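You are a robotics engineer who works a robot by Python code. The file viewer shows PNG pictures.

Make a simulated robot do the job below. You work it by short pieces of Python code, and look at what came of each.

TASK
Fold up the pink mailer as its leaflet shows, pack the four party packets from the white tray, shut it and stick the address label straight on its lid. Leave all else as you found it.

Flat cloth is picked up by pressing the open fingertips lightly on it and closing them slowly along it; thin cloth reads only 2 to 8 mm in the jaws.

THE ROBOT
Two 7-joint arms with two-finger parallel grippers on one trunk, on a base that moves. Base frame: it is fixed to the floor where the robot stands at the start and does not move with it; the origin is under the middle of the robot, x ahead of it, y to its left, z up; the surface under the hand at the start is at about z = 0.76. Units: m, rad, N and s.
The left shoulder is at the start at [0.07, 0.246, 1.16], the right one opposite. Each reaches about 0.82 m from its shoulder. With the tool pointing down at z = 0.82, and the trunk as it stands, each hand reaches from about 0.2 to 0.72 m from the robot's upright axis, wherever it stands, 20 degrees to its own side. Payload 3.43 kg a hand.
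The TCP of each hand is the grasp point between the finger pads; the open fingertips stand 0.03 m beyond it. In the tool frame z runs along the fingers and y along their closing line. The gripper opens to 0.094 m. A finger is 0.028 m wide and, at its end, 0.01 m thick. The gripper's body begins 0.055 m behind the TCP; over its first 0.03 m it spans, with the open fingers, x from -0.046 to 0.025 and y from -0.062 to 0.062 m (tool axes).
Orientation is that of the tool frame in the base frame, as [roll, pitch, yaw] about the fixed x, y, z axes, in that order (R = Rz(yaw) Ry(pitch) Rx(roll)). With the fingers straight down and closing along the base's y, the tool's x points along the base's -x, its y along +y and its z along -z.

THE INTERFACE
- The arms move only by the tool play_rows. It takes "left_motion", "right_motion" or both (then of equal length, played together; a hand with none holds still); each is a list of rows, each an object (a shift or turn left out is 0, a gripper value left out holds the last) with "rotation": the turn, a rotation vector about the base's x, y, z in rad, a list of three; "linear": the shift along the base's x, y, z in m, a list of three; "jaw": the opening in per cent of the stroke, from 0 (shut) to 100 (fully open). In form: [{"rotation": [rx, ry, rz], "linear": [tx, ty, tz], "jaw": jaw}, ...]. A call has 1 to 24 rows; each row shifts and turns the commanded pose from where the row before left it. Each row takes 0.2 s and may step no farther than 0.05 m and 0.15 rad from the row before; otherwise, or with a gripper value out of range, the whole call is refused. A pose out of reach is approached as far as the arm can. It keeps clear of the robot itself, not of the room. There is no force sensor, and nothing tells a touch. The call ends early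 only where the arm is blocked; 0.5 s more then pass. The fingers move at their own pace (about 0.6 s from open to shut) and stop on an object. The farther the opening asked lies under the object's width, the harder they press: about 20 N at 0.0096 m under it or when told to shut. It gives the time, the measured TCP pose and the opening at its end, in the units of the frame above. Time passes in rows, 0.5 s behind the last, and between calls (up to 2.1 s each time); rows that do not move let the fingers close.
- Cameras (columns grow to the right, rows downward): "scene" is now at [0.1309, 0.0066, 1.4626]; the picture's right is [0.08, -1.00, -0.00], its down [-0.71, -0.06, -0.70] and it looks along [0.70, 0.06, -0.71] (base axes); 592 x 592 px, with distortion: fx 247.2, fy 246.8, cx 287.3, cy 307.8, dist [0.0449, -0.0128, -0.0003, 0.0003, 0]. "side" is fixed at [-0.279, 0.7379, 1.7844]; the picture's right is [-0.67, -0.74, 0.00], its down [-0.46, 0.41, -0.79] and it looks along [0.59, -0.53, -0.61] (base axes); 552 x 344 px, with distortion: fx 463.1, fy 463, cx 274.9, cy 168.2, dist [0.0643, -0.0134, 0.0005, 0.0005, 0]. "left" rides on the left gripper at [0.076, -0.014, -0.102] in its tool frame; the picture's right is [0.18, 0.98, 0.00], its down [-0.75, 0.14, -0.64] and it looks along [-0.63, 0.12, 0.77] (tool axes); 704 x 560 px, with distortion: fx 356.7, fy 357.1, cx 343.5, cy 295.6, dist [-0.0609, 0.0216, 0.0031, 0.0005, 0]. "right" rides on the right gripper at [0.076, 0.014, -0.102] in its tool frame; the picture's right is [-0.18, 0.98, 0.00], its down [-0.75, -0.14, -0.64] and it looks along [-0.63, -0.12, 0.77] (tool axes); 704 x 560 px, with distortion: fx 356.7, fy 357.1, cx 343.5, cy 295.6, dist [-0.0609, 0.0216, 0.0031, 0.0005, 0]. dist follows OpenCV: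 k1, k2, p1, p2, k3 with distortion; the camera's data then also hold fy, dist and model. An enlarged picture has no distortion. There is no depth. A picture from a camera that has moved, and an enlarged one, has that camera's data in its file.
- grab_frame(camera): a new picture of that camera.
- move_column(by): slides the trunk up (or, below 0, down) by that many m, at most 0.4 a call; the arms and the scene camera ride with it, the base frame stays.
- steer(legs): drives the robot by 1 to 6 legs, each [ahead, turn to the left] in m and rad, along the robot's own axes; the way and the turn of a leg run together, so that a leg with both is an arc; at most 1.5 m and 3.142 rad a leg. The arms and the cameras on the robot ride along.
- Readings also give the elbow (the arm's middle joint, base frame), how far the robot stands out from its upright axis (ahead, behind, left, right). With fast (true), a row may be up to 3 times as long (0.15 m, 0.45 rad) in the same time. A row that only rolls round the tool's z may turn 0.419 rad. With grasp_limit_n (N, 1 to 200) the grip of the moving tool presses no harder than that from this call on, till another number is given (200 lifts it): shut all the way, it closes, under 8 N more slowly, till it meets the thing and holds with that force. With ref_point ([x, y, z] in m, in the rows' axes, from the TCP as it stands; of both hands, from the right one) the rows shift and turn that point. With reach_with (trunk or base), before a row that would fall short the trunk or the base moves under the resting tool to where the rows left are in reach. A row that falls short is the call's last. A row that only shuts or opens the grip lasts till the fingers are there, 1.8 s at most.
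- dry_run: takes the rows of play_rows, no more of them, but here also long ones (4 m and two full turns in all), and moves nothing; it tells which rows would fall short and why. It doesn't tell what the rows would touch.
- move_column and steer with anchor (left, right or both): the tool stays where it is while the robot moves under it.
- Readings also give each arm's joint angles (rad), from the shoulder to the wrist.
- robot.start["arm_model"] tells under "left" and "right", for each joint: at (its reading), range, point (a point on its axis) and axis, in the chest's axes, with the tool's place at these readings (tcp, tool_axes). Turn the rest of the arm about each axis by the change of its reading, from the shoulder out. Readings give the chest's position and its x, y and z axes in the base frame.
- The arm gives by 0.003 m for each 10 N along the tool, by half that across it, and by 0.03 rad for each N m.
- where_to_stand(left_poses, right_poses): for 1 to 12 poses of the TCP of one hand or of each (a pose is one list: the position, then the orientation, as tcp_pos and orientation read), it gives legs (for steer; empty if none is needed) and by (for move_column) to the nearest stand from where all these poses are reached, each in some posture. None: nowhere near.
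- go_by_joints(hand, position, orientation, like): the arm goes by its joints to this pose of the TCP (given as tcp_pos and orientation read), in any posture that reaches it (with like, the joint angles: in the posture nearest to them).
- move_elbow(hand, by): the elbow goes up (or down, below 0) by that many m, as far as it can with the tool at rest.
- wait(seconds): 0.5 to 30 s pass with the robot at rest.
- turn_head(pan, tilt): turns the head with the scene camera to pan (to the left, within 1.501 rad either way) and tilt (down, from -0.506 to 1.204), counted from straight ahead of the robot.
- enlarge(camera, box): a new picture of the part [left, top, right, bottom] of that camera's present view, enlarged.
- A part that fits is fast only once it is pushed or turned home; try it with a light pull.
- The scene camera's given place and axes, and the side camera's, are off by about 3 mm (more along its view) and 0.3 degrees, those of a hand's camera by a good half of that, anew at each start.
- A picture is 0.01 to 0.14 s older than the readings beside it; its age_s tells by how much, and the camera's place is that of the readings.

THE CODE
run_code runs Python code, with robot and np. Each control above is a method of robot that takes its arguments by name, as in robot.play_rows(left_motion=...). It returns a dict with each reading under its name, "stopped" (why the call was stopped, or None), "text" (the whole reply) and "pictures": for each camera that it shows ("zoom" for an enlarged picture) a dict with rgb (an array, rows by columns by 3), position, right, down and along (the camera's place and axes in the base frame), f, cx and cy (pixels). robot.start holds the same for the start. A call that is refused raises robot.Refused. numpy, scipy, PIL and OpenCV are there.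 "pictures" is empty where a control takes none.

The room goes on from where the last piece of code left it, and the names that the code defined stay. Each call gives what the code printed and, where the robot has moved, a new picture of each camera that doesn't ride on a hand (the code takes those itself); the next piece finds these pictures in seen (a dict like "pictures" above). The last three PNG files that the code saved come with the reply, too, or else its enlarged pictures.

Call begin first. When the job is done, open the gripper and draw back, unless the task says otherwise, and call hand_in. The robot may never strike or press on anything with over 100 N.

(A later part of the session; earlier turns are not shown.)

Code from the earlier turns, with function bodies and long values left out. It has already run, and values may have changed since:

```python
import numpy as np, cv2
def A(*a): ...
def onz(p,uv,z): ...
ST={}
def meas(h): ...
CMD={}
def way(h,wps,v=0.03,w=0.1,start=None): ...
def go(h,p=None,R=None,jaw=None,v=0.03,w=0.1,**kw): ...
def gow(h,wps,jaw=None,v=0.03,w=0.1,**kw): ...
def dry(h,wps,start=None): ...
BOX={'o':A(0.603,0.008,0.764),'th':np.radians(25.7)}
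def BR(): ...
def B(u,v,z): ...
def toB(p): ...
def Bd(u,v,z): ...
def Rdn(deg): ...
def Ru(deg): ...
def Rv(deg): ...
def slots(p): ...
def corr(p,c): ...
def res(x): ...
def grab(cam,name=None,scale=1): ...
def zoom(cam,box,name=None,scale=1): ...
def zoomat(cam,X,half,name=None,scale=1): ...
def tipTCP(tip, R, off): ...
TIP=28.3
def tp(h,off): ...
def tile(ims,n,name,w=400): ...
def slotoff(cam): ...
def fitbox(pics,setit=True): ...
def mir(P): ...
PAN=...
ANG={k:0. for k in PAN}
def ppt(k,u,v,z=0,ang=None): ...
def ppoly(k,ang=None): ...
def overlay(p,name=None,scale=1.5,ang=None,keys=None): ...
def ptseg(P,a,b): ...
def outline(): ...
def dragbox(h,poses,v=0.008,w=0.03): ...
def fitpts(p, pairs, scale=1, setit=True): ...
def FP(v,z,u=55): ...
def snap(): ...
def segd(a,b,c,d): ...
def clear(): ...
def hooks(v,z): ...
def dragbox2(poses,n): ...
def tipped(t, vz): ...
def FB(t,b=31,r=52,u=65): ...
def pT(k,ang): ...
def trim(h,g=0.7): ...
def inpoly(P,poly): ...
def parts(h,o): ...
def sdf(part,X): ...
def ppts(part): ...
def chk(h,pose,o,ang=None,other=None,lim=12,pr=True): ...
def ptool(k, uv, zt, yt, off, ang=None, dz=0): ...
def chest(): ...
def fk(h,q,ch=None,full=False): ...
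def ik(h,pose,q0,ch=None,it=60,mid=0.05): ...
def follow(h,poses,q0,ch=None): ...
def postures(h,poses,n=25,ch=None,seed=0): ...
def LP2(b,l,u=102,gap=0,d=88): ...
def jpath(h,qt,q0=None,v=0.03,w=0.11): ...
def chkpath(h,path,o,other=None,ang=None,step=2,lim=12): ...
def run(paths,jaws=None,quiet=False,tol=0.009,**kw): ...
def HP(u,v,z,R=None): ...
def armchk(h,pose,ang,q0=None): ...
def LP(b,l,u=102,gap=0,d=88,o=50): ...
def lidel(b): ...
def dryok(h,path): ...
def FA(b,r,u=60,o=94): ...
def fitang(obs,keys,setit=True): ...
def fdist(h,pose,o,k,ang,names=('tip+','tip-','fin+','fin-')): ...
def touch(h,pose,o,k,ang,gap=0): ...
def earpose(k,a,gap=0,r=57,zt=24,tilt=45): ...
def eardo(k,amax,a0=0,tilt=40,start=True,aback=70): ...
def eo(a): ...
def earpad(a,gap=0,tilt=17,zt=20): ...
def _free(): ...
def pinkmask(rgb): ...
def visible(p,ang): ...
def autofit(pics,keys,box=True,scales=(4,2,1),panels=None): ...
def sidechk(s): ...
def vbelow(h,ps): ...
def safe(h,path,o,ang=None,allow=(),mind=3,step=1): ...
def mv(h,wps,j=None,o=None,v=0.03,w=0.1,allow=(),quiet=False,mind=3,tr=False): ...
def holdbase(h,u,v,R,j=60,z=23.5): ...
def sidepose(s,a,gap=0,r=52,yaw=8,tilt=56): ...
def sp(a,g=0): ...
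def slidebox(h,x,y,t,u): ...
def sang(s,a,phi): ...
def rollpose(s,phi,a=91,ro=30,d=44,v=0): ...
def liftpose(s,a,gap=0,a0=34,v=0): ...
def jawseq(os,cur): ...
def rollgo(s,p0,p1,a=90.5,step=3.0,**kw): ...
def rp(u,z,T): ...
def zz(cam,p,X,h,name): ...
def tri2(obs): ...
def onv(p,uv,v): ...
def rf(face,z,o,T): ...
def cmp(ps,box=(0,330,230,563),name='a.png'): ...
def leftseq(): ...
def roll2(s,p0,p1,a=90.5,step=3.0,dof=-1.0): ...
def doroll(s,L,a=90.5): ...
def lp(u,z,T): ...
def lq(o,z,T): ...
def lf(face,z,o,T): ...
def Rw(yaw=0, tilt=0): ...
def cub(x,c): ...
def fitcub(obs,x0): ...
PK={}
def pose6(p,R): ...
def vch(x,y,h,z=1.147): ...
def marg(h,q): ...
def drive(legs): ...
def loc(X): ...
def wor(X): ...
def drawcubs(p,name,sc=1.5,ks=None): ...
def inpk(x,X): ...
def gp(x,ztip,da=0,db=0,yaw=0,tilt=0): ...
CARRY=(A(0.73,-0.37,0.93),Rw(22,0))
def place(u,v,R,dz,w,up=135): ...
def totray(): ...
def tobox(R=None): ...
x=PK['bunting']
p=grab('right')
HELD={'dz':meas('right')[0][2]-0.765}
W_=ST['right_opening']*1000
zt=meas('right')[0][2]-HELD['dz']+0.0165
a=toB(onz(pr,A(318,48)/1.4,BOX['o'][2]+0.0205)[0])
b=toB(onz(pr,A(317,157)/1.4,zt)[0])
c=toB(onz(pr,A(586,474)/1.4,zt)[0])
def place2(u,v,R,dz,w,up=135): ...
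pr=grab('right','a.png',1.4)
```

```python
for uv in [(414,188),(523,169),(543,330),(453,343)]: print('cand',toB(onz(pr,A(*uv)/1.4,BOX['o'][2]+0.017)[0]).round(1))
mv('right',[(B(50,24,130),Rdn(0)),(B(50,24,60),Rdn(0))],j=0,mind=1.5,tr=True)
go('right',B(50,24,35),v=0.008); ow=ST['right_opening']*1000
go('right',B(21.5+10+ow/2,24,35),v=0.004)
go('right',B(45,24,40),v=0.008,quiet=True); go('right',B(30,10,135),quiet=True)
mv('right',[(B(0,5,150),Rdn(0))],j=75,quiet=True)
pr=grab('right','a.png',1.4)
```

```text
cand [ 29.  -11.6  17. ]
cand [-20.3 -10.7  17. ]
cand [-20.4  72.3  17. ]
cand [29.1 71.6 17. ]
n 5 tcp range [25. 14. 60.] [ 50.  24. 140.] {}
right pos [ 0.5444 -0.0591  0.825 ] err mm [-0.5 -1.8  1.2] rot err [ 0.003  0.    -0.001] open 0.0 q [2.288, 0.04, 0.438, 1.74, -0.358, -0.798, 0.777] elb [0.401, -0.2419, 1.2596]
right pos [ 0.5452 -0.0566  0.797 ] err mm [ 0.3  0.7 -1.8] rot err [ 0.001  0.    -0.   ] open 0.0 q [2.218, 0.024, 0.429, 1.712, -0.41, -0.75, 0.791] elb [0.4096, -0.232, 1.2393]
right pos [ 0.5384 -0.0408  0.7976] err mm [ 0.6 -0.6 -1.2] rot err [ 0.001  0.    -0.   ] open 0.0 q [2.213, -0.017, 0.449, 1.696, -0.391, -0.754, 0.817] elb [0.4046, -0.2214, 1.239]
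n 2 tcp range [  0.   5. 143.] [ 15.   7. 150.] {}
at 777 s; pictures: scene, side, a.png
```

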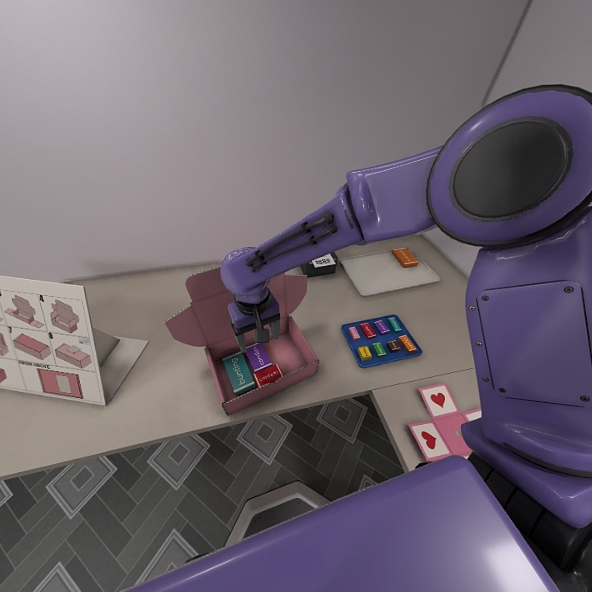

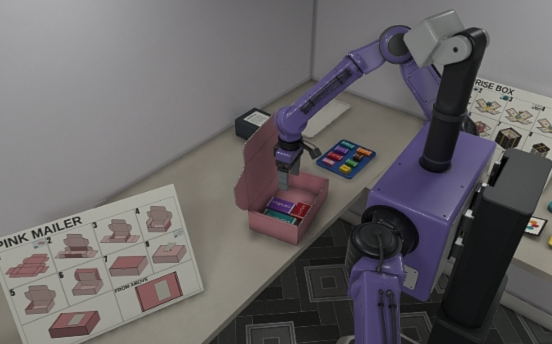

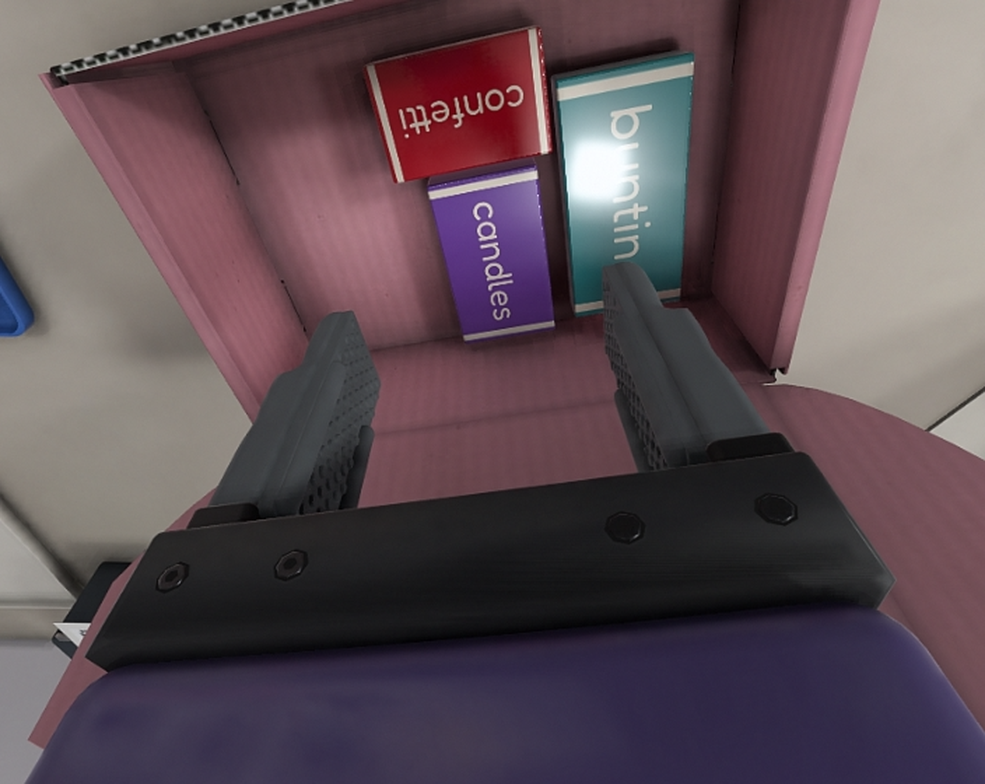

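```python
totray()
x=PK['balloons']
for tl in (15,20,25,30):
    q,e=ik('right',gp(x,0.775,-10,0,0,tl),A(ST['right_joint angles'])); q2,e2=ik('right',gp(x,0.83,-25,0,0,tl),q); print(tl,'%.4f %.4f'%(e,e2),q.round(2),q2.round(2))
TL=25
mv('right',[gp(x,0.87,-60,20,0,TL),gp(x,0.825,-25,0,0,TL)],j=70/0.94,tr=True)
p=grab('right'); drawcubs(p,'a.png',1.7,['balloons'])
```

```text
n 15 tcp range [   0. -118.  160.] [380. -10. 166.] {}
stopped None [0.2321, -0.0249, 0.235] [0.2353, -0.0283, 1.0868] R [0.7275, -0.3719, 0.9307] L [0.1388, 0.4267, 0.5386]
15 0.0001 0.0000 [ 1.64  0.92  0.42  0.43  0.01 -1.21 -0.39] [ 2.03  1.01  0.25  0.72 -0.18 -1.18 -0.3 ]
20 0.0001 0.0000 [ 1.79  1.01  0.39  0.65 -0.12 -1.01 -0.45] [ 2.15  1.09  0.22  0.86 -0.29 -1.05 -0.33]
25 0.0000 0.0000 [ 1.88  1.1   0.39  0.79 -0.21 -0.87 -0.5 ] [ 2.26  1.17  0.21  0.96 -0.41 -0.93 -0.35]
30 0.0000 0.0000 [ 1.93  1.18  0.42  0.89 -0.3  -0.75 -0.55] [ 2.35  1.27  0.21  1.05 -0.53 -0.84 -0.36]
n 12 tcp range [437.  78.  87.] [674. 153. 163.] {}
right pos [ 0.9039 -0.5837  0.8499] err mm [ 1.3  0.7 -0.7] rot err [ 0.005 -0.003  0.   ] open 0.0702 q [2.253, 1.054, -0.012, 0.953, -0.093, -0.864, -0.517] elb [0.5433, -0.4634, 1.1521]
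at 786 s; pictures: scene, side, a.png
```

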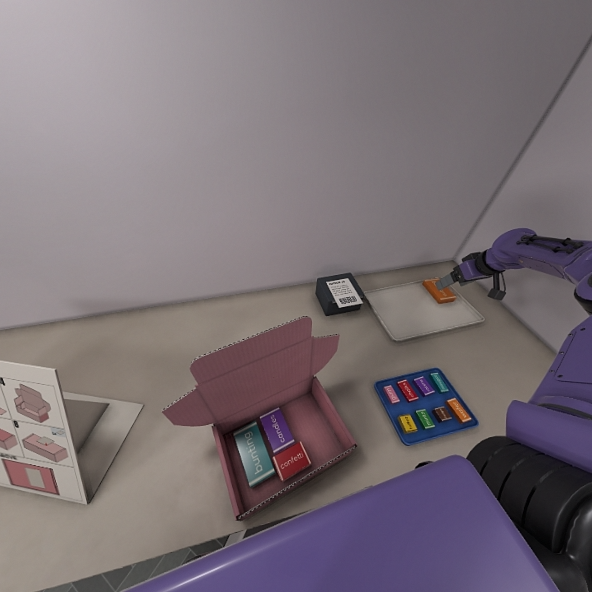

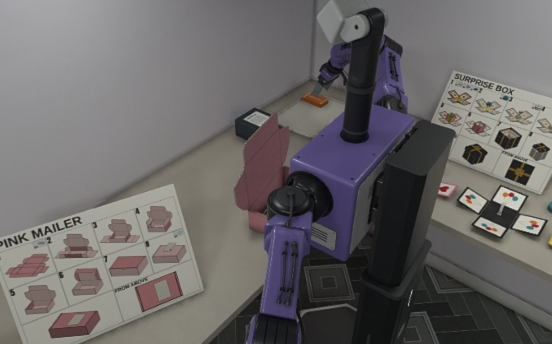

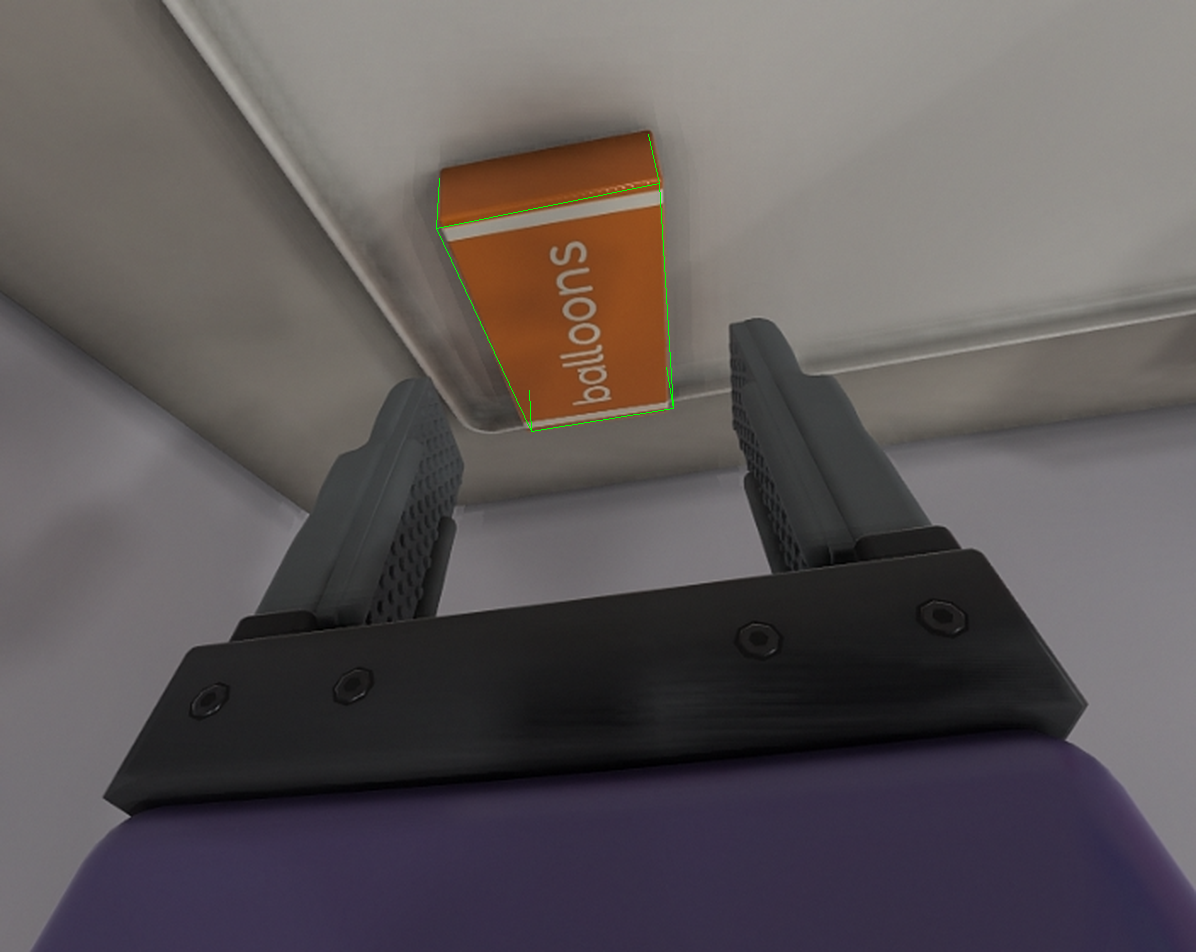

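```python
TL=20
mv('right',[gp(x,0.797,-8,0,0,TL)],j=65/0.94,v=0.012,quiet=True); trim('right')
gow('right',[gp(x,0.7755,0,0,0,TL)],v=0.005)
assert np.linalg.norm(meas('right')[0]-CMD['right'][0])<0.0035
run({'right':[gp(x,0.7755,0,0,0,TL)]*5},{'right':0},grasp_limit_n=15)
HELD={'dz':meas('right')[0][2]-0.765,'da':inpk(x,meas('right')[0])[0]}; W_=ST['right_opening']*1000; print(HELD); assert 50<W_<60
gow('right',[gp(x,0.79,-3,0,0,TL)],v=0.005,quiet=True); gow('right',[gp(x,0.86,-50,15,0,TL)],v=0.025,quiet=True)
gow('right',[(CARRY[0],Rw(22,TL))],quiet=True); drive([[-0.195,0]])
RB=Ru(TL)@Rdn(0)
mv('right',[(B(170,-30,160),RB),(B(67,5,150),RB)],tr=True,quiet=True,o=W_)
ps=zoomat('scene',B(0,0,60),0.18); pr=grab('right'); autofit([ps,pr],['front','back','lid'])
mv('right',[(B(67,20+HELD['da'],120),RB),(B(67,20+HELD['da'],78),RB)],o=W_,v=0.02,mind=1.5,tr=True)
pr=grab('right'); overlay(pr,'a.png',1.4); chk('right',(B(67,20+HELD['da'],HELD['dz']*1000),RB),W_+5)
```

```text
n 3 tcp range [675. 160.  60.] [678. 172.  77.] {}
right pos [ 0.9305 -0.5807  0.8024] err mm [ 0.9 -0.7  0.3] rot err [ 0.005 -0.001  0.001] open 0.0649 q [1.724, 0.927, 0.26, 0.532, 0.141, -1.061, -0.508] elb [0.5894, -0.4306, 1.0862]
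right pos [ 0.9305 -0.5807  0.8028] err mm [ 0.9 -0.7  0.7] rot err [0.004 0.001 0.002] open 0.054 q [1.723, 0.925, 0.26, 0.531, 0.143, -1.065, -0.506] elb [0.5894, -0.4306, 1.0862]
{'dz': np.float64(0.037799999999999945), 'da': np.float64(-8.9)}
stopped None [0.0445, -0.0779, 0.235] [0.0474, -0.0713, 1.0874] R [0.5421, -0.4145, 0.9297] L [-0.0497, 0.3824, 0.5395]
n 12 tcp range [  67. -105.  150.] [353.   5. 165.] {}
box [ 0.5037 -0.0205] 22.38 {'front': 86.7, 'back': 93.5, 'lid': -37.0} n 345 med 0.98
n 5 tcp range [67.  8. 78.] [ 67.  11. 135.] {'fin-/sR': (7.1, 4), 'fin-/iR': (7.1, 4)}
right pos [ 0.5392 -0.0784  0.8439] err mm [-0.3 -0.2  2.1] rot err [ 0.002 -0.001  0.004] open 0.0537 q [2.587, -0.279, 0.232, 2.079, 0.398, -0.136, -0.122] elb [0.3152, -0.1744, 1.3092]
{'tip+/base': 6.7, 'tip-/base': 6.7, 'fin-/eFR': 8.0, 'body/eFR': 11.8, 'fin-/eBR': 8.1, 'fin-/oR': 11.0, 'body/oR': 9.6, 'fin-/sR': 4.5, 'body/sR': 7.4, 'rail/sR': 8.5, 'tip-/iR': 9.6, 'fin-/iR': 4.5, 'body/iR': 7.4, 'rail/iR': 8.5, 'tip+/table': 8.4, 'tip-/table': 8.4}
at 802 s; pictures: scene, side, a.png
```

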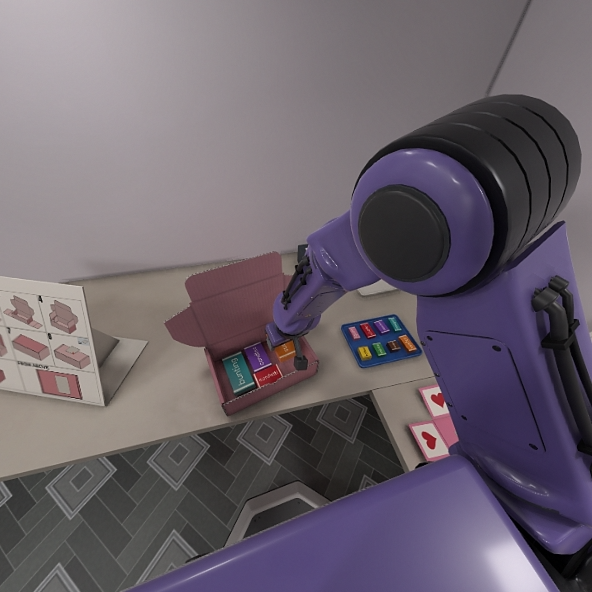

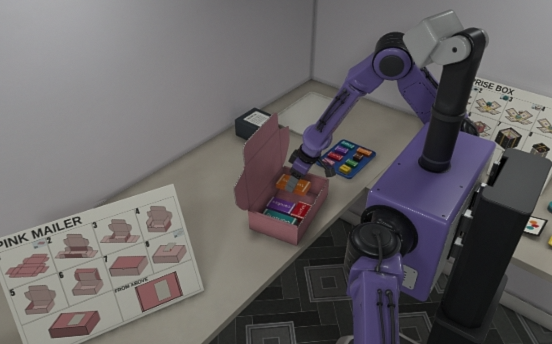

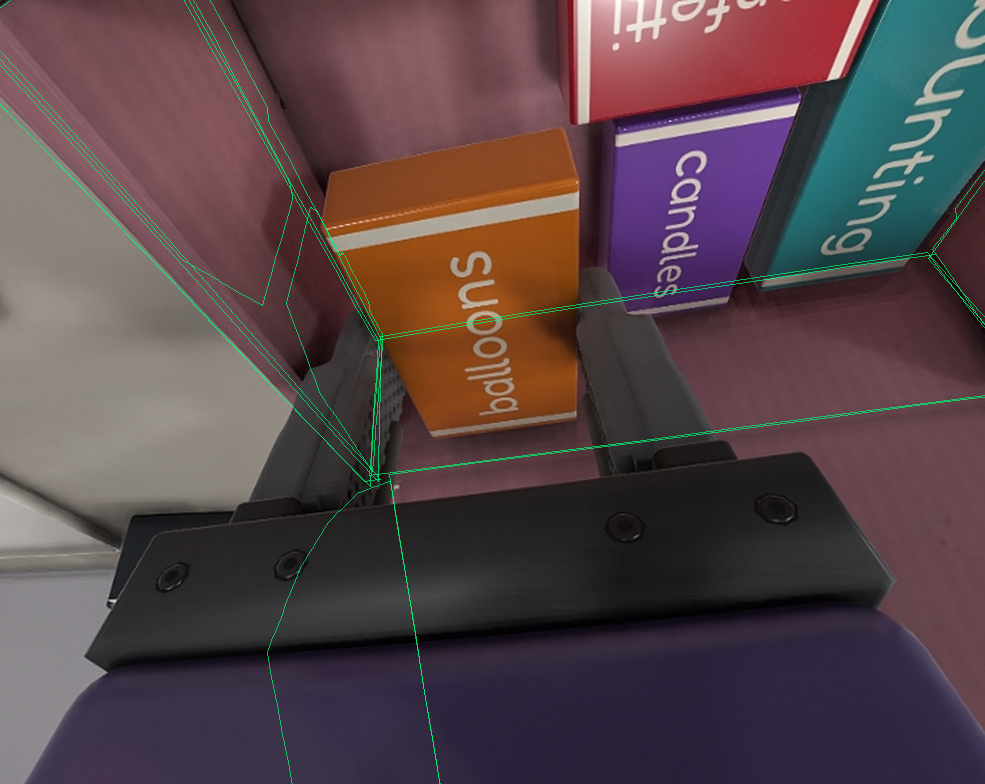

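```python
ANG.update(front=89,back=89,lid=-3.5)
zt=meas('right')[0][2]-HELD['dz']+0.0195
a=toB(onz(pr,A(573,125)/1.4,BOX['o'][2]+0.0205)[0]); b=toB(onz(pr,A(579,180)/1.4,zt)[0]); c=toB(onz(pr,A(577,421)/1.4,zt)[0]); print(a,b,c)
assert b[0]-a[0]>2 and c[1]<77
place2(67,20+HELD['da'],RB,HELD['dz']*1000,55)
mv('right',[(B(0,5,150),Rdn(0))],j=75,quiet=True)
pr=grab('right','a.png',1.4)
```

```text
[ 33.353 -17.054  20.5  ] [ 38.7271 -30.0447  61.7588] [39.5954 70.208  61.7588]
n 2 tcp range [67. 11. 62.] [67. 11. 71.] {'fin-/sR': (6.5, 0), 'fin-/iR': (6.5, 0)}
right pos [ 0.5402 -0.0775  0.8158] err mm [0.7 0.7 0.2] rot err [ 0.001 -0.     0.001] open 0.0537 q [2.496, -0.281, 0.222, 2.053, 0.377, -0.065, -0.145] elb [0.3343, -0.1664, 1.2885]
right pos [ 0.5402 -0.078   0.8024] err mm [0.7 0.2 0.5] rot err [ 0.001 -0.     0.001] open 0.0537 q [2.452, -0.283, 0.216, 2.04, 0.367, -0.028, -0.155] elb [0.3432, -0.1635, 1.2834]
right pos [ 0.5401 -0.0777  0.8023] err mm [0.6 0.5 0.4] rot err [ 0.001 -0.     0.001] open 0.0598 q [2.45, -0.283, 0.216, 2.04, 0.367, -0.028, -0.155] elb [0.3432, -0.1635, 1.2834]
n 4 tcp range [  0.   5. 139.] [ 47.   6. 150.] {}
at 810 s; pictures: scene, side, a.png
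```

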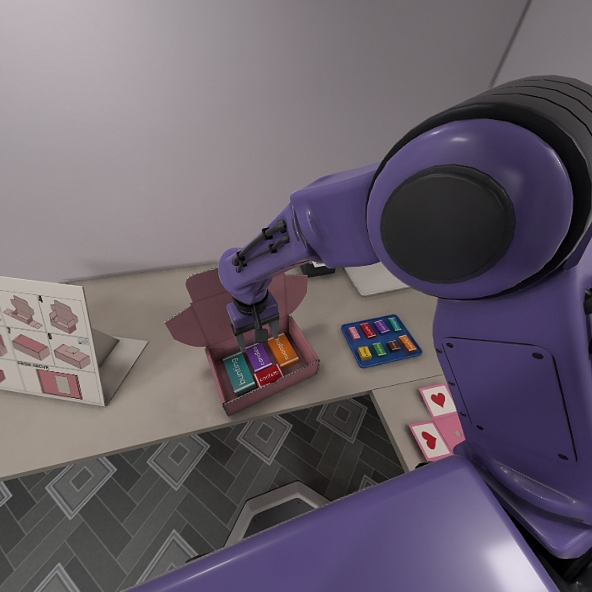

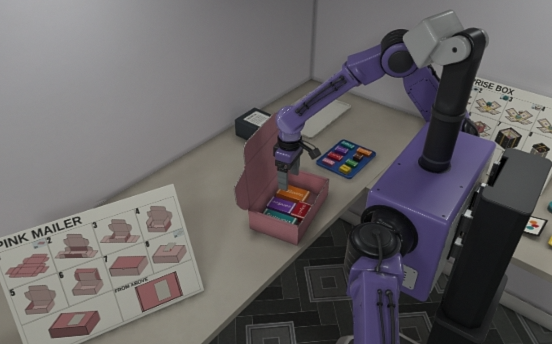

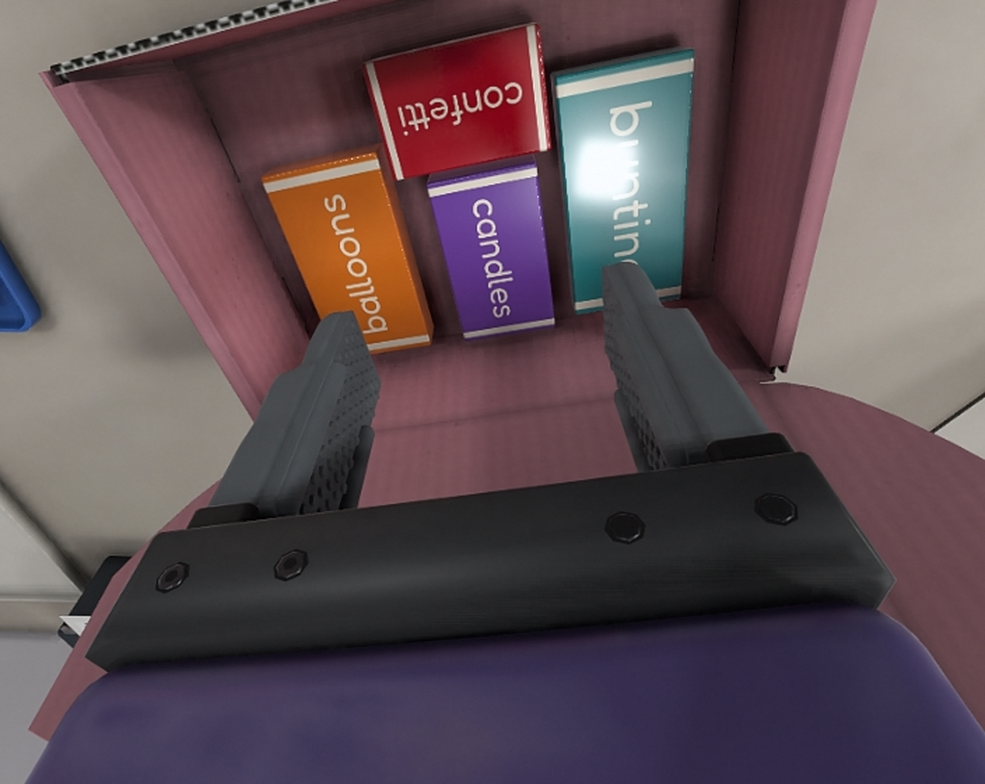

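```python
ps_=zoomat('scene',B(0,30,120),0.24); pz_=zoomat('side',B(0,30,130),0.24)
def wingpose(s,th,T=60,cam=1,w=31,zl=242,back=0,ang=None):
    k='wR' if s>0 else 'wL'; an={**ANG,**(ang or {}),k:th}; Rk,tk=pT(k,an)
    zt=A(-s*np.sin(np.radians(T)),-np.cos(np.radians(T)),0)
    xt=cam*A(-s*np.cos(np.radians(T)),np.sin(np.radians(T)),0); yt=np.cross(zt,xt)
    R=BR()@Rk@np.column_stack([xt,yt,zt]); t=B(*ppt(k,s*(112.5+w),zl,-0.9,an))
    return (tipTCP(t,R,(0,0,TIP+back)),R),an
print(np.round(PAN['wR'][-1] if isinstance(PAN['wR'],(list,tuple)) else 0,1) if False else np.round(ppoly('wR',ANG)[:3],3))
for s,h in ((1,'right'),(-1,'left')):
  for T in (50,65):
    for cam in (1,-1):
        poses=[wingpose(s,0,T,cam,back=65)[0]]+[wingpose(s,t,T,cam)[0] for t in (0,35,70,105,140)]
        print(h,T,cam,[{k:v for k,v in chk(h,wingpose(s,t,T,cam)[0],7,wingpose(s,t,T,cam)[1],None,lim=25,pr=False).items() if '/w' not in k and v<(25 if 'leaf' in k else 9)} for t in (0,140)])
        out=postures(h,poses,n=14)
        for o_ in (out or [])[:3]: print('    ',o_)
```

```text
[[ 0.621 -0.094  0.837]
 [ 0.626 -0.106  0.84 ]
 [ 0.632 -0.119  0.85 ]]
right 50 1 [{}, {'tip-/lid': 3.1}]
     (np.float64(0.0), 0.23, array([ 1.8752,  0.8068,  1.0865,  1.0885,  2.1893,  1.8124, -2.144 ]), array([2.1454, 0.2729, 0.9695, 1.8749, 0.7461, 1.8687, 1.5969]), [array([ 0.4224, -0.4319,  1.1404]), array([ 0.4256, -0.291 ,  1.2289])])
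     (np.float64(0.0), 0.23, array([ 2.188 ,  0.4979,  0.281 ,  1.0886,  0.8424, -1.7887,  1.7788]), array([2.3476, 0.1047, 0.7719, 1.8748, 1.0768, 1.5656, 1.7603]), [array([ 0.4221, -0.3705,  1.2141]), array([ 0.3891, -0.2536,  1.276 ])])
     (np.float64(0.0), 0.23, array([ 2.1901,  0.4915,  0.27  ,  1.0886,  0.8544, -1.7909,  1.7742]), array([2.3391, 0.1133, 0.7802, 1.8748, 1.0621, 1.5793, 1.7544]), [array([ 0.4222, -0.369 ,  1.2149]), array([ 0.391 , -0.2555,  1.2742])])
right 50 -1 [{}, {'tip+/lid': 3.1}]
     (np.float64(0.0001), 0.23, array([ 1.8522,  0.8147,  1.1301,  1.0889,  0.1586, -1.8202, -0.9893]), array([ 2.3645,  0.0872,  0.7552,  1.8749, -1.1338, -1.5377,  2.6733]), [array([ 0.4225, -0.4333,  1.1363]), array([ 0.3852, -0.2496,  1.2796])])
     (np.float64(0.0001), 0.03, array([ 1.3603,  0.8153,  2.0079,  1.0889, -0.2393, -2.0863, -0.6248]), array([ 1.7085,  0.4424,  1.3992,  1.8749, -1.2354, -2.4346,  2.9698]), [array([ 0.4253, -0.4327,  1.0545]), array([ 0.4584, -0.3275,  1.1204])])
     (np.float64(0.5624), 0.02, array([1.9714, 0.7622, 0.8958, 1.0886, 2.3378, 1.7822, 0.944 ]), array([ 0.3353, -0.3814,  2.5456,  1.8847,  2.8423, -2.2889,  1.4566]), [array([ 0.4221, -0.4241,  1.1587]), array([ 0.2494, -0.15  ,  0.8479])])
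right 65 1 [{}, {'tip-/lid': 5.5}]
     (np.float64(0.0), 0.13, array([ 2.0127,  0.57  ,  0.3431,  0.9745,  1.0863, -1.9611,  1.7762]), array([1.9486, 0.2621, 1.0556, 1.9045, 0.1563, 2.3134, 1.4164]), [array([ 0.4357, -0.3845,  1.1692]), array([ 0.4468, -0.2815,  1.1799])])
     (np.float64(0.0), 0.13, array([ 1.8294,  0.7729,  0.8933,  0.9746,  0.6027, -1.8935,  1.9529]), array([2.2671, 0.0164, 0.7733, 1.9044, 0.7515, 1.8227, 1.8317]), [array([ 0.4284, -0.4251,  1.127 ]), array([ 0.397 , -0.2253,  1.2575])])
     (np.float64(0.0), 0.13, array([ 2.0002,  0.5969,  0.3999,  0.9745,  1.0275, -1.9464,  1.7916]), array([1.9535, 0.2594, 1.0511, 1.9045, 0.1659, 2.3063, 1.4238]), [array([ 0.4349, -0.3902,  1.1654]), array([ 0.4463, -0.2809,  1.1811])])
right 65 -1 [{}, {'tip+/lid': 5.5}]
     (np.float64(0.0), 0.13, array([ 1.742 ,  0.8134,  1.083 ,  0.9747,  0.4728, -1.8999, -1.1215]), array([ 2.499 , -0.2707,  0.5852,  1.9043,  1.196 ,  1.4034, -1.1006]), [array([ 0.4265, -0.4325,  1.1113]), array([ 0.329 , -0.162 ,  1.2928])])
     (np.float64(0.0), 0.13, array([ 1.9425,  0.6818,  0.6024,  0.9746,  0.8356, -1.91  , -1.288 ]), array([ 2.0614,  0.1923,  0.9539,  1.9045,  0.3711,  2.1481, -1.5635]), [array([ 0.432 , -0.4076,  1.1506]), array([ 0.4341, -0.2655,  1.2088])])
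     (np.float64(0.0001), 0.13, array([ 2.009 ,  0.5788,  0.3614,  0.9745,  1.067 , -1.9561, -1.3605]), array([ 1.959 ,  0.2565,  1.0463,  1.9045,  0.1765,  2.2984, -1.7097]), [array([ 0.4355, -0.3864,  1.168 ]), array([ 0.4458, -0.2802,  1.1826])])
left 50 1 [{}, {'tip+/lid': 3.1}]
     (np.float64(0.0), 0.18, array([ 1.6851,  1.1393,  1.4873,  1.796 ,  2.0062,  1.2082, -1.2567]), array([ 1.9589, -0.0525,  1.1408,  1.4758,  0.6482,  2.3422,  1.5151]), [array([0.1438, 0.4622, 1.102 ]), array([0.3315, 0.2057, 1.1852])])
     (np.float64(0.0), 0.18, array([ 2.6054,  0.4406,  0.1022,  1.7962,  0.8599, -1.0842,  1.5509]), array([ 2.1685, -0.177 ,  0.9267,  1.4759,  1.1166,  2.0036,  1.7041]), [array([0.1858, 0.3387, 1.2989]), array([0.3108, 0.1677, 1.2311])])
     (np.float64(0.0), 0.18, array([ 1.9362,  1.1134,  1.1858,  1.796 ,  2.1701,  1.1288, -1.3171]), array([ 2.1057, -0.1334,  0.991 ,  1.4759,  0.9806,  2.1018,  1.6609]), [array([0.1437, 0.4591, 1.1317]), array([0.3181, 0.1809, 1.2183])])
left 50 -1 [{}, {'tip-/lid': 3.1}]
     (np.float64(0.0001), 0.11, array([ 1.9441,  1.1125,  1.1761,  1.7964, -0.3541, -1.1264, -0.7078]), array([ 2.2924, -0.2805,  0.7995,  1.4754, -0.6183, -1.8155,  2.8965]), [array([0.1436, 0.459 , 1.1326]), array([0.2934, 0.1366, 1.2521])])
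     (np.float64(0.0), 0.1, array([ 1.9711,  1.1072,  1.143 ,  1.7964, -0.3395, -1.1179, -0.7218]), array([ 2.2881, -0.2766,  0.8038,  1.4754, -0.6216, -1.8218,  2.9013]), [array([0.1437, 0.4584, 1.1361]), array([0.294 , 0.1378, 1.2515])])
     (np.float64(0.0), 0.02, array([ 1.5933,  1.1409,  1.5964,  1.7963, -0.5055, -1.2385, -0.5556]), array([ 2.2165, -0.2143,  0.8774,  1.4754, -0.6711, -1.9299,  2.9802]), [array([0.1441, 0.4625, 1.0917]), array([0.3045, 0.1564, 1.2399])])
left 65 1 [{}, {'tip+/lid': 5.5}]
     (np.float64(0.0), 0.08, array([ 1.6004,  1.2311,  1.4169,  1.8014,  2.3818,  1.0435, -1.5644]), array([ 1.8766, -0.1573,  1.1039,  1.4285,  0.1672,  2.7227,  1.241 ]), [array([0.1185, 0.4692, 1.0867]), array([0.3399, 0.1774, 1.1598])])
     (np.float64(0.0), 0.08, array([ 2.4035,  0.892 ,  0.3564,  1.8016,  0.5743, -0.9972,  1.5529]), array([ 1.9335, -0.1876,  1.0482,  1.4285,  0.3647,  2.5812,  1.3731]), [array([0.1521, 0.4315, 1.2094]), array([0.3358, 0.1685, 1.1731])])
     (np.float64(0.0001), 0.08, array([ 2.4816,  0.6797,  0.1535,  1.8016,  0.9251, -1.1022,  1.3651]), array([ 1.8986, -0.1685,  1.0824,  1.4285,  0.2477,  2.6646,  1.2966]), [array([0.1756, 0.3956, 1.2499]), array([0.3384, 0.1741, 1.165 ])])
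left 65 -1 [{}, {'tip-/lid': 5.5}]
     (np.float64(0.0), 0.08, array([ 2.3135,  1.0055,  0.5131,  1.802 ,  0.3676, -0.9697, -1.4531]), array([ 2.0029, -0.2302,  0.9801,  1.4281,  0.5726,  2.434 , -1.6464]), [array([0.1407, 0.4472, 1.1818]), array([0.3296, 0.156 , 1.1884])])
     (np.float64(0.0007), 0.02, array([ 1.7715,  1.2164,  1.2154,  1.8019, -0.1192, -1.0166, -1.075 ]), array([ 2.1979, -0.3814,  0.7903,  1.4281,  1.0731,  2.08  , -1.4328]), [array([0.1206, 0.4683, 1.1027]), array([0.3047, 0.1118, 1.2239])])
     (np.float64(0.0006), 0.02, array([ 1.7641,  1.2173,  1.2243,  1.8019, -0.123 , -1.0178, -1.0717]), array([ 2.1976, -0.3814,  0.7906,  1.4281,  1.0723,  2.0805, -1.433 ]), [array([0.1205, 0.4684, 1.102 ]), array([0.3048, 0.1118, 1.2239])])
at 810 s; pictures: 1158_zoom.png, 1160_zoom.png
```

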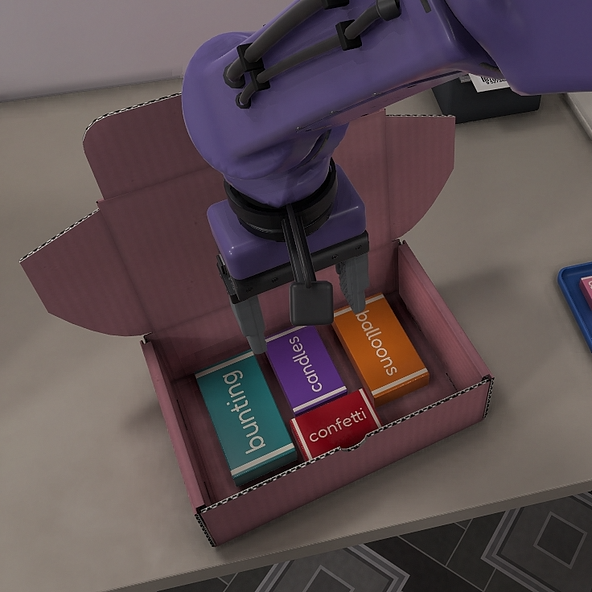

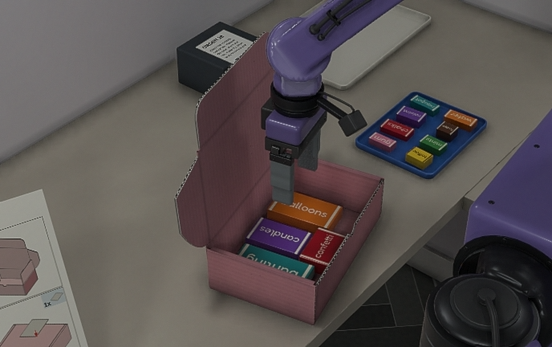

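```python
WP=dict(T=55,cam=1,w=33,zl=241)
pre,an=wingpose(1,0,back=68,**WP); print(toB(pre[0]))
wps=[(B(100,-25,185),Rdn(-35)),(B(215,10,230),Rv(25)@Rdn(-80)),(pre[0]+Bd(0.01,0,0.007),pre[1]),pre]
path=way('right',wps); q=None
for p_ in path[::4]+[path[-1]]: q=armchk('right',p_,ANG,q)
mv('right',wps,j=34,tr=True)
ps=zoomat('scene',B(30,40,120),0.22); pr=grab('right'); pz=zoomat('side',B(0,30,130),0.24)
autofit([ps,pr],['front','back','lid','wR','wL','tuck'])
overlay(pr,'a.png',1.4); overlay(ps,'b.png',1.5)
```

```text
[224.3843  92.1124 215.3783]
e 0.0000 [ 2.66 -0.22  0.37  1.83  0.26 -0.92  0.58] elbow [  79. -249.  560.] forearm {}
e 0.0000 [ 2.77 -0.16  0.25  1.95  0.31 -0.93  0.77] elbow [  96. -274.  578.] forearm {}
e 0.0000 [ 2.78 -0.05  0.11  1.93  0.41 -1.03  0.93] elbow [ 130. -281.  584.] forearm {}
e 0.0000 [ 2.72  0.1  -0.03  1.8   0.57 -1.22  1.11] elbow [ 180. -274.  575.] forearm {}
e 0.0000 [ 2.61  0.26 -0.1   1.58  0.75 -1.45  1.34] elbow [ 229. -258.  549.] forearm {}
e 0.0000 [ 2.25  0.43  0.08  1.13  1.02 -1.84  1.65] elbow [ 279. -210.  468.] forearm {}
e 0.0000 [ 2.15  0.44  0.15  1.04  1.09 -1.9   1.73] elbow [ 284. -198.  444.] forearm {}
n 23 tcp range [ 14. -25. 155.] [234.  92. 230.] {}
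right pos [ 0.6753 -0.1928  0.9793] err mm [1.  0.1 0.1] rot err [-0.005 -0.     0.005] open 0.032 q [2.145, 0.452, 0.171, 1.03, 1.07, -1.901, 1.744] elb [0.4265, -0.3607, 1.2043]
box [ 0.5045 -0.0221] 22.63 {'front': 89.8, 'back': 90.0, 'lid': -5.1, 'wR': 2.3, 'wL': 0.3, 'tuck': 1.1} n 752 med 1.35
at 815 s; pictures: scene, side, a.png, b.png
```

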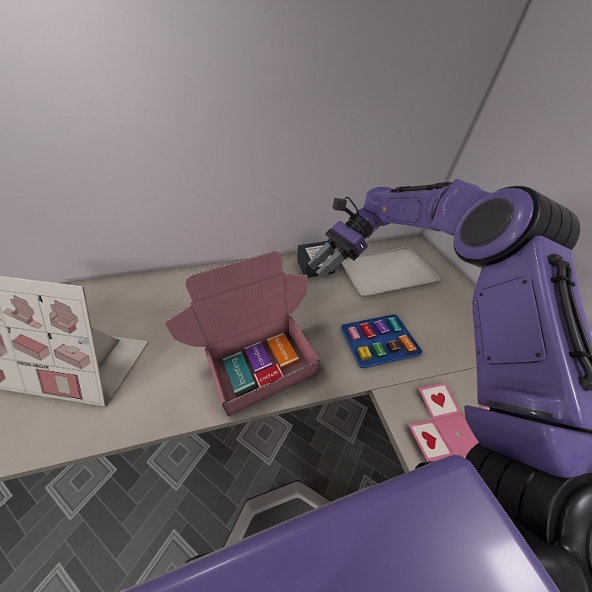

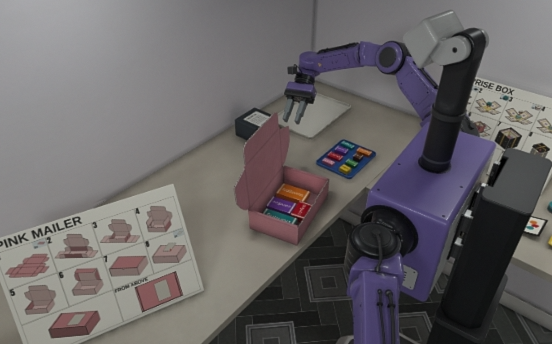

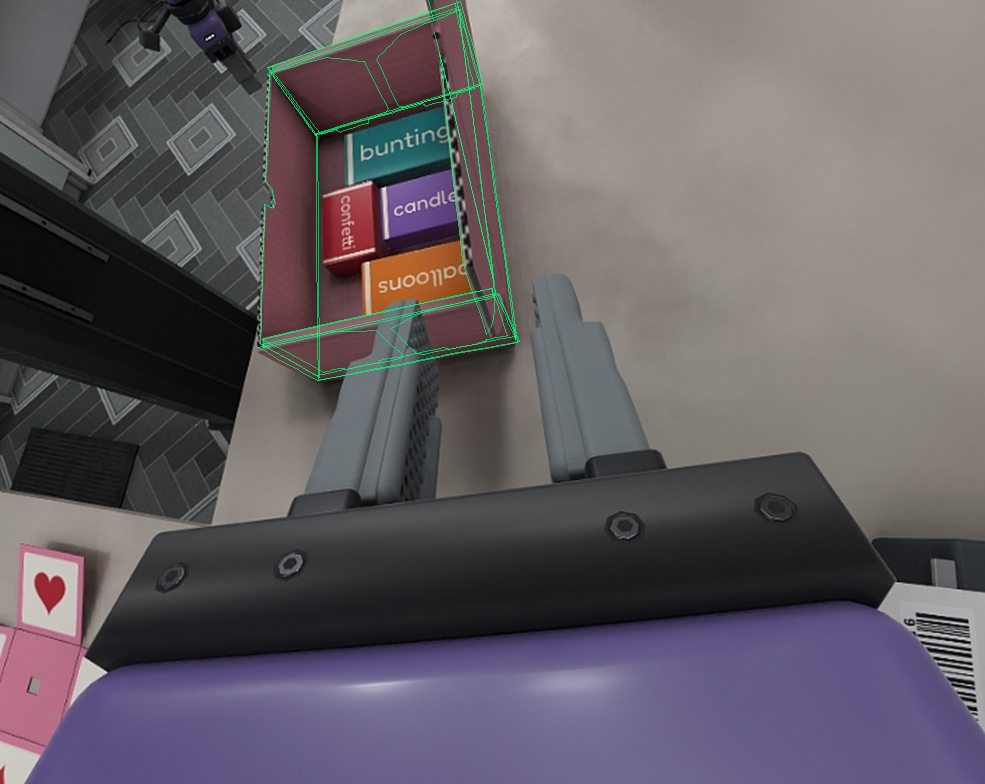

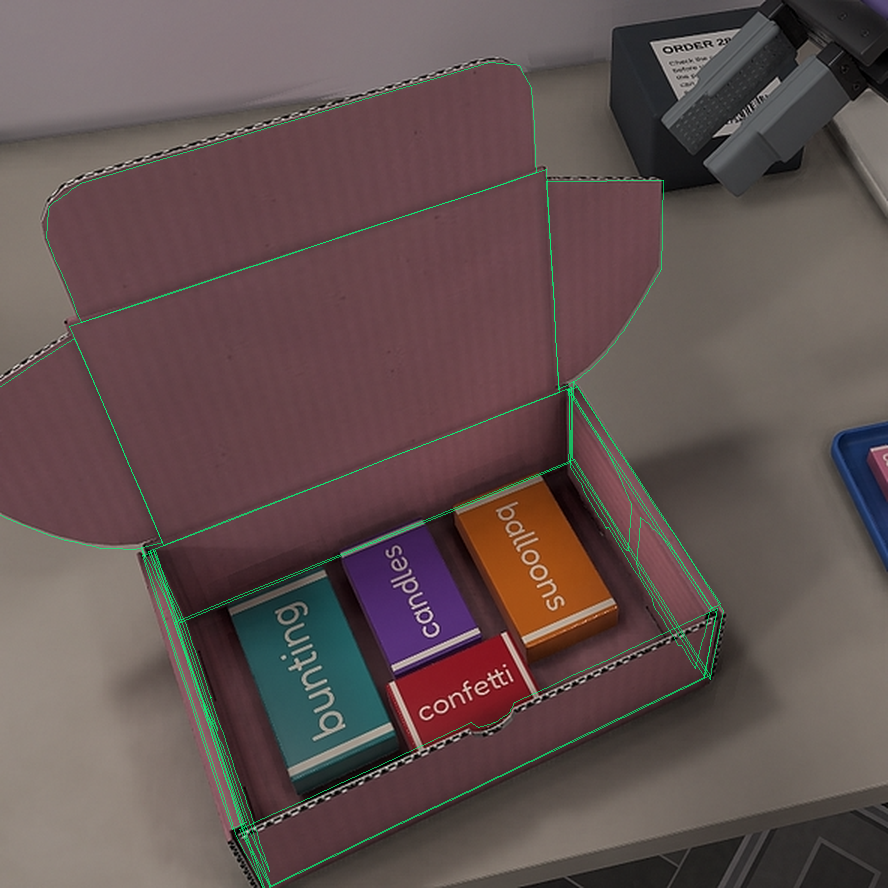

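```python
mv('right',[wingpose(1,1,**WP)[0]],v=0.015,mind=3,tr=True)
run({'right':[CMD['right']]*4},{'right':0},grasp_limit_n=200)
def wingswing(s,t0,t1,step=4.5,**kw):
    h='right' if s>0 else 'left'; k='wR' if s>0 else 'wL'
    path=[wingpose(s,t,**{**WP,**kw})[0] for t in np.linspace(t0,t1,int(np.ceil(abs(t1-t0)/step))+1)[1:]]
    dryok(h,path); run({h:path}); ANG[k]=t1
full=[wingpose(1,t,**WP)[0] for t in np.linspace(5,142,23)]; print(dry('right',full))
wingswing(1,1,70)
ps=zoomat('scene',B(30,40,120),0.22); pr=grab('right'); pz=zoomat('side',B(0,30,130),0.2)
overlay(pr,'a.png',1.4); overlay(ps,'b.png',1.5); overlay(pz,'c.png',1.7)
```

```text
n 5 tcp range [169.  88. 177.] [212.  91. 208.] {}
right pos [ 0.6511 -0.1432  0.9403] err mm [ 0.6  0.8 -0. ] rot err [0.    0.    0.001] open 0.032 q [2.159, 0.386, 0.164, 1.21, 1.037, -1.662, 1.588] elb [0.4306, -0.3424, 1.2138]
right pos [ 0.6512 -0.1431  0.9402] err mm [ 0.3  0.3 -0.1] rot err [ 0.003 -0.002 -0.001] open 0.0065 q [2.159, 0.386, 0.164, 1.211, 1.037, -1.66, 1.585] elb [0.4306, -0.3424, 1.2138]
every row is in reach
right pos [ 0.5893 -0.1293  0.9463] err mm [0.6 0.4 1.4] rot err [ 0.016 -0.002 -0.002] open 0.0071 q [2.763, 0.258, 0.051, 2.269, 2.393, -0.407, 0.384] elb [0.3148, -0.336, 1.3372]
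at 822 s; pictures: scene, side, a.png, b.png, c.png
```

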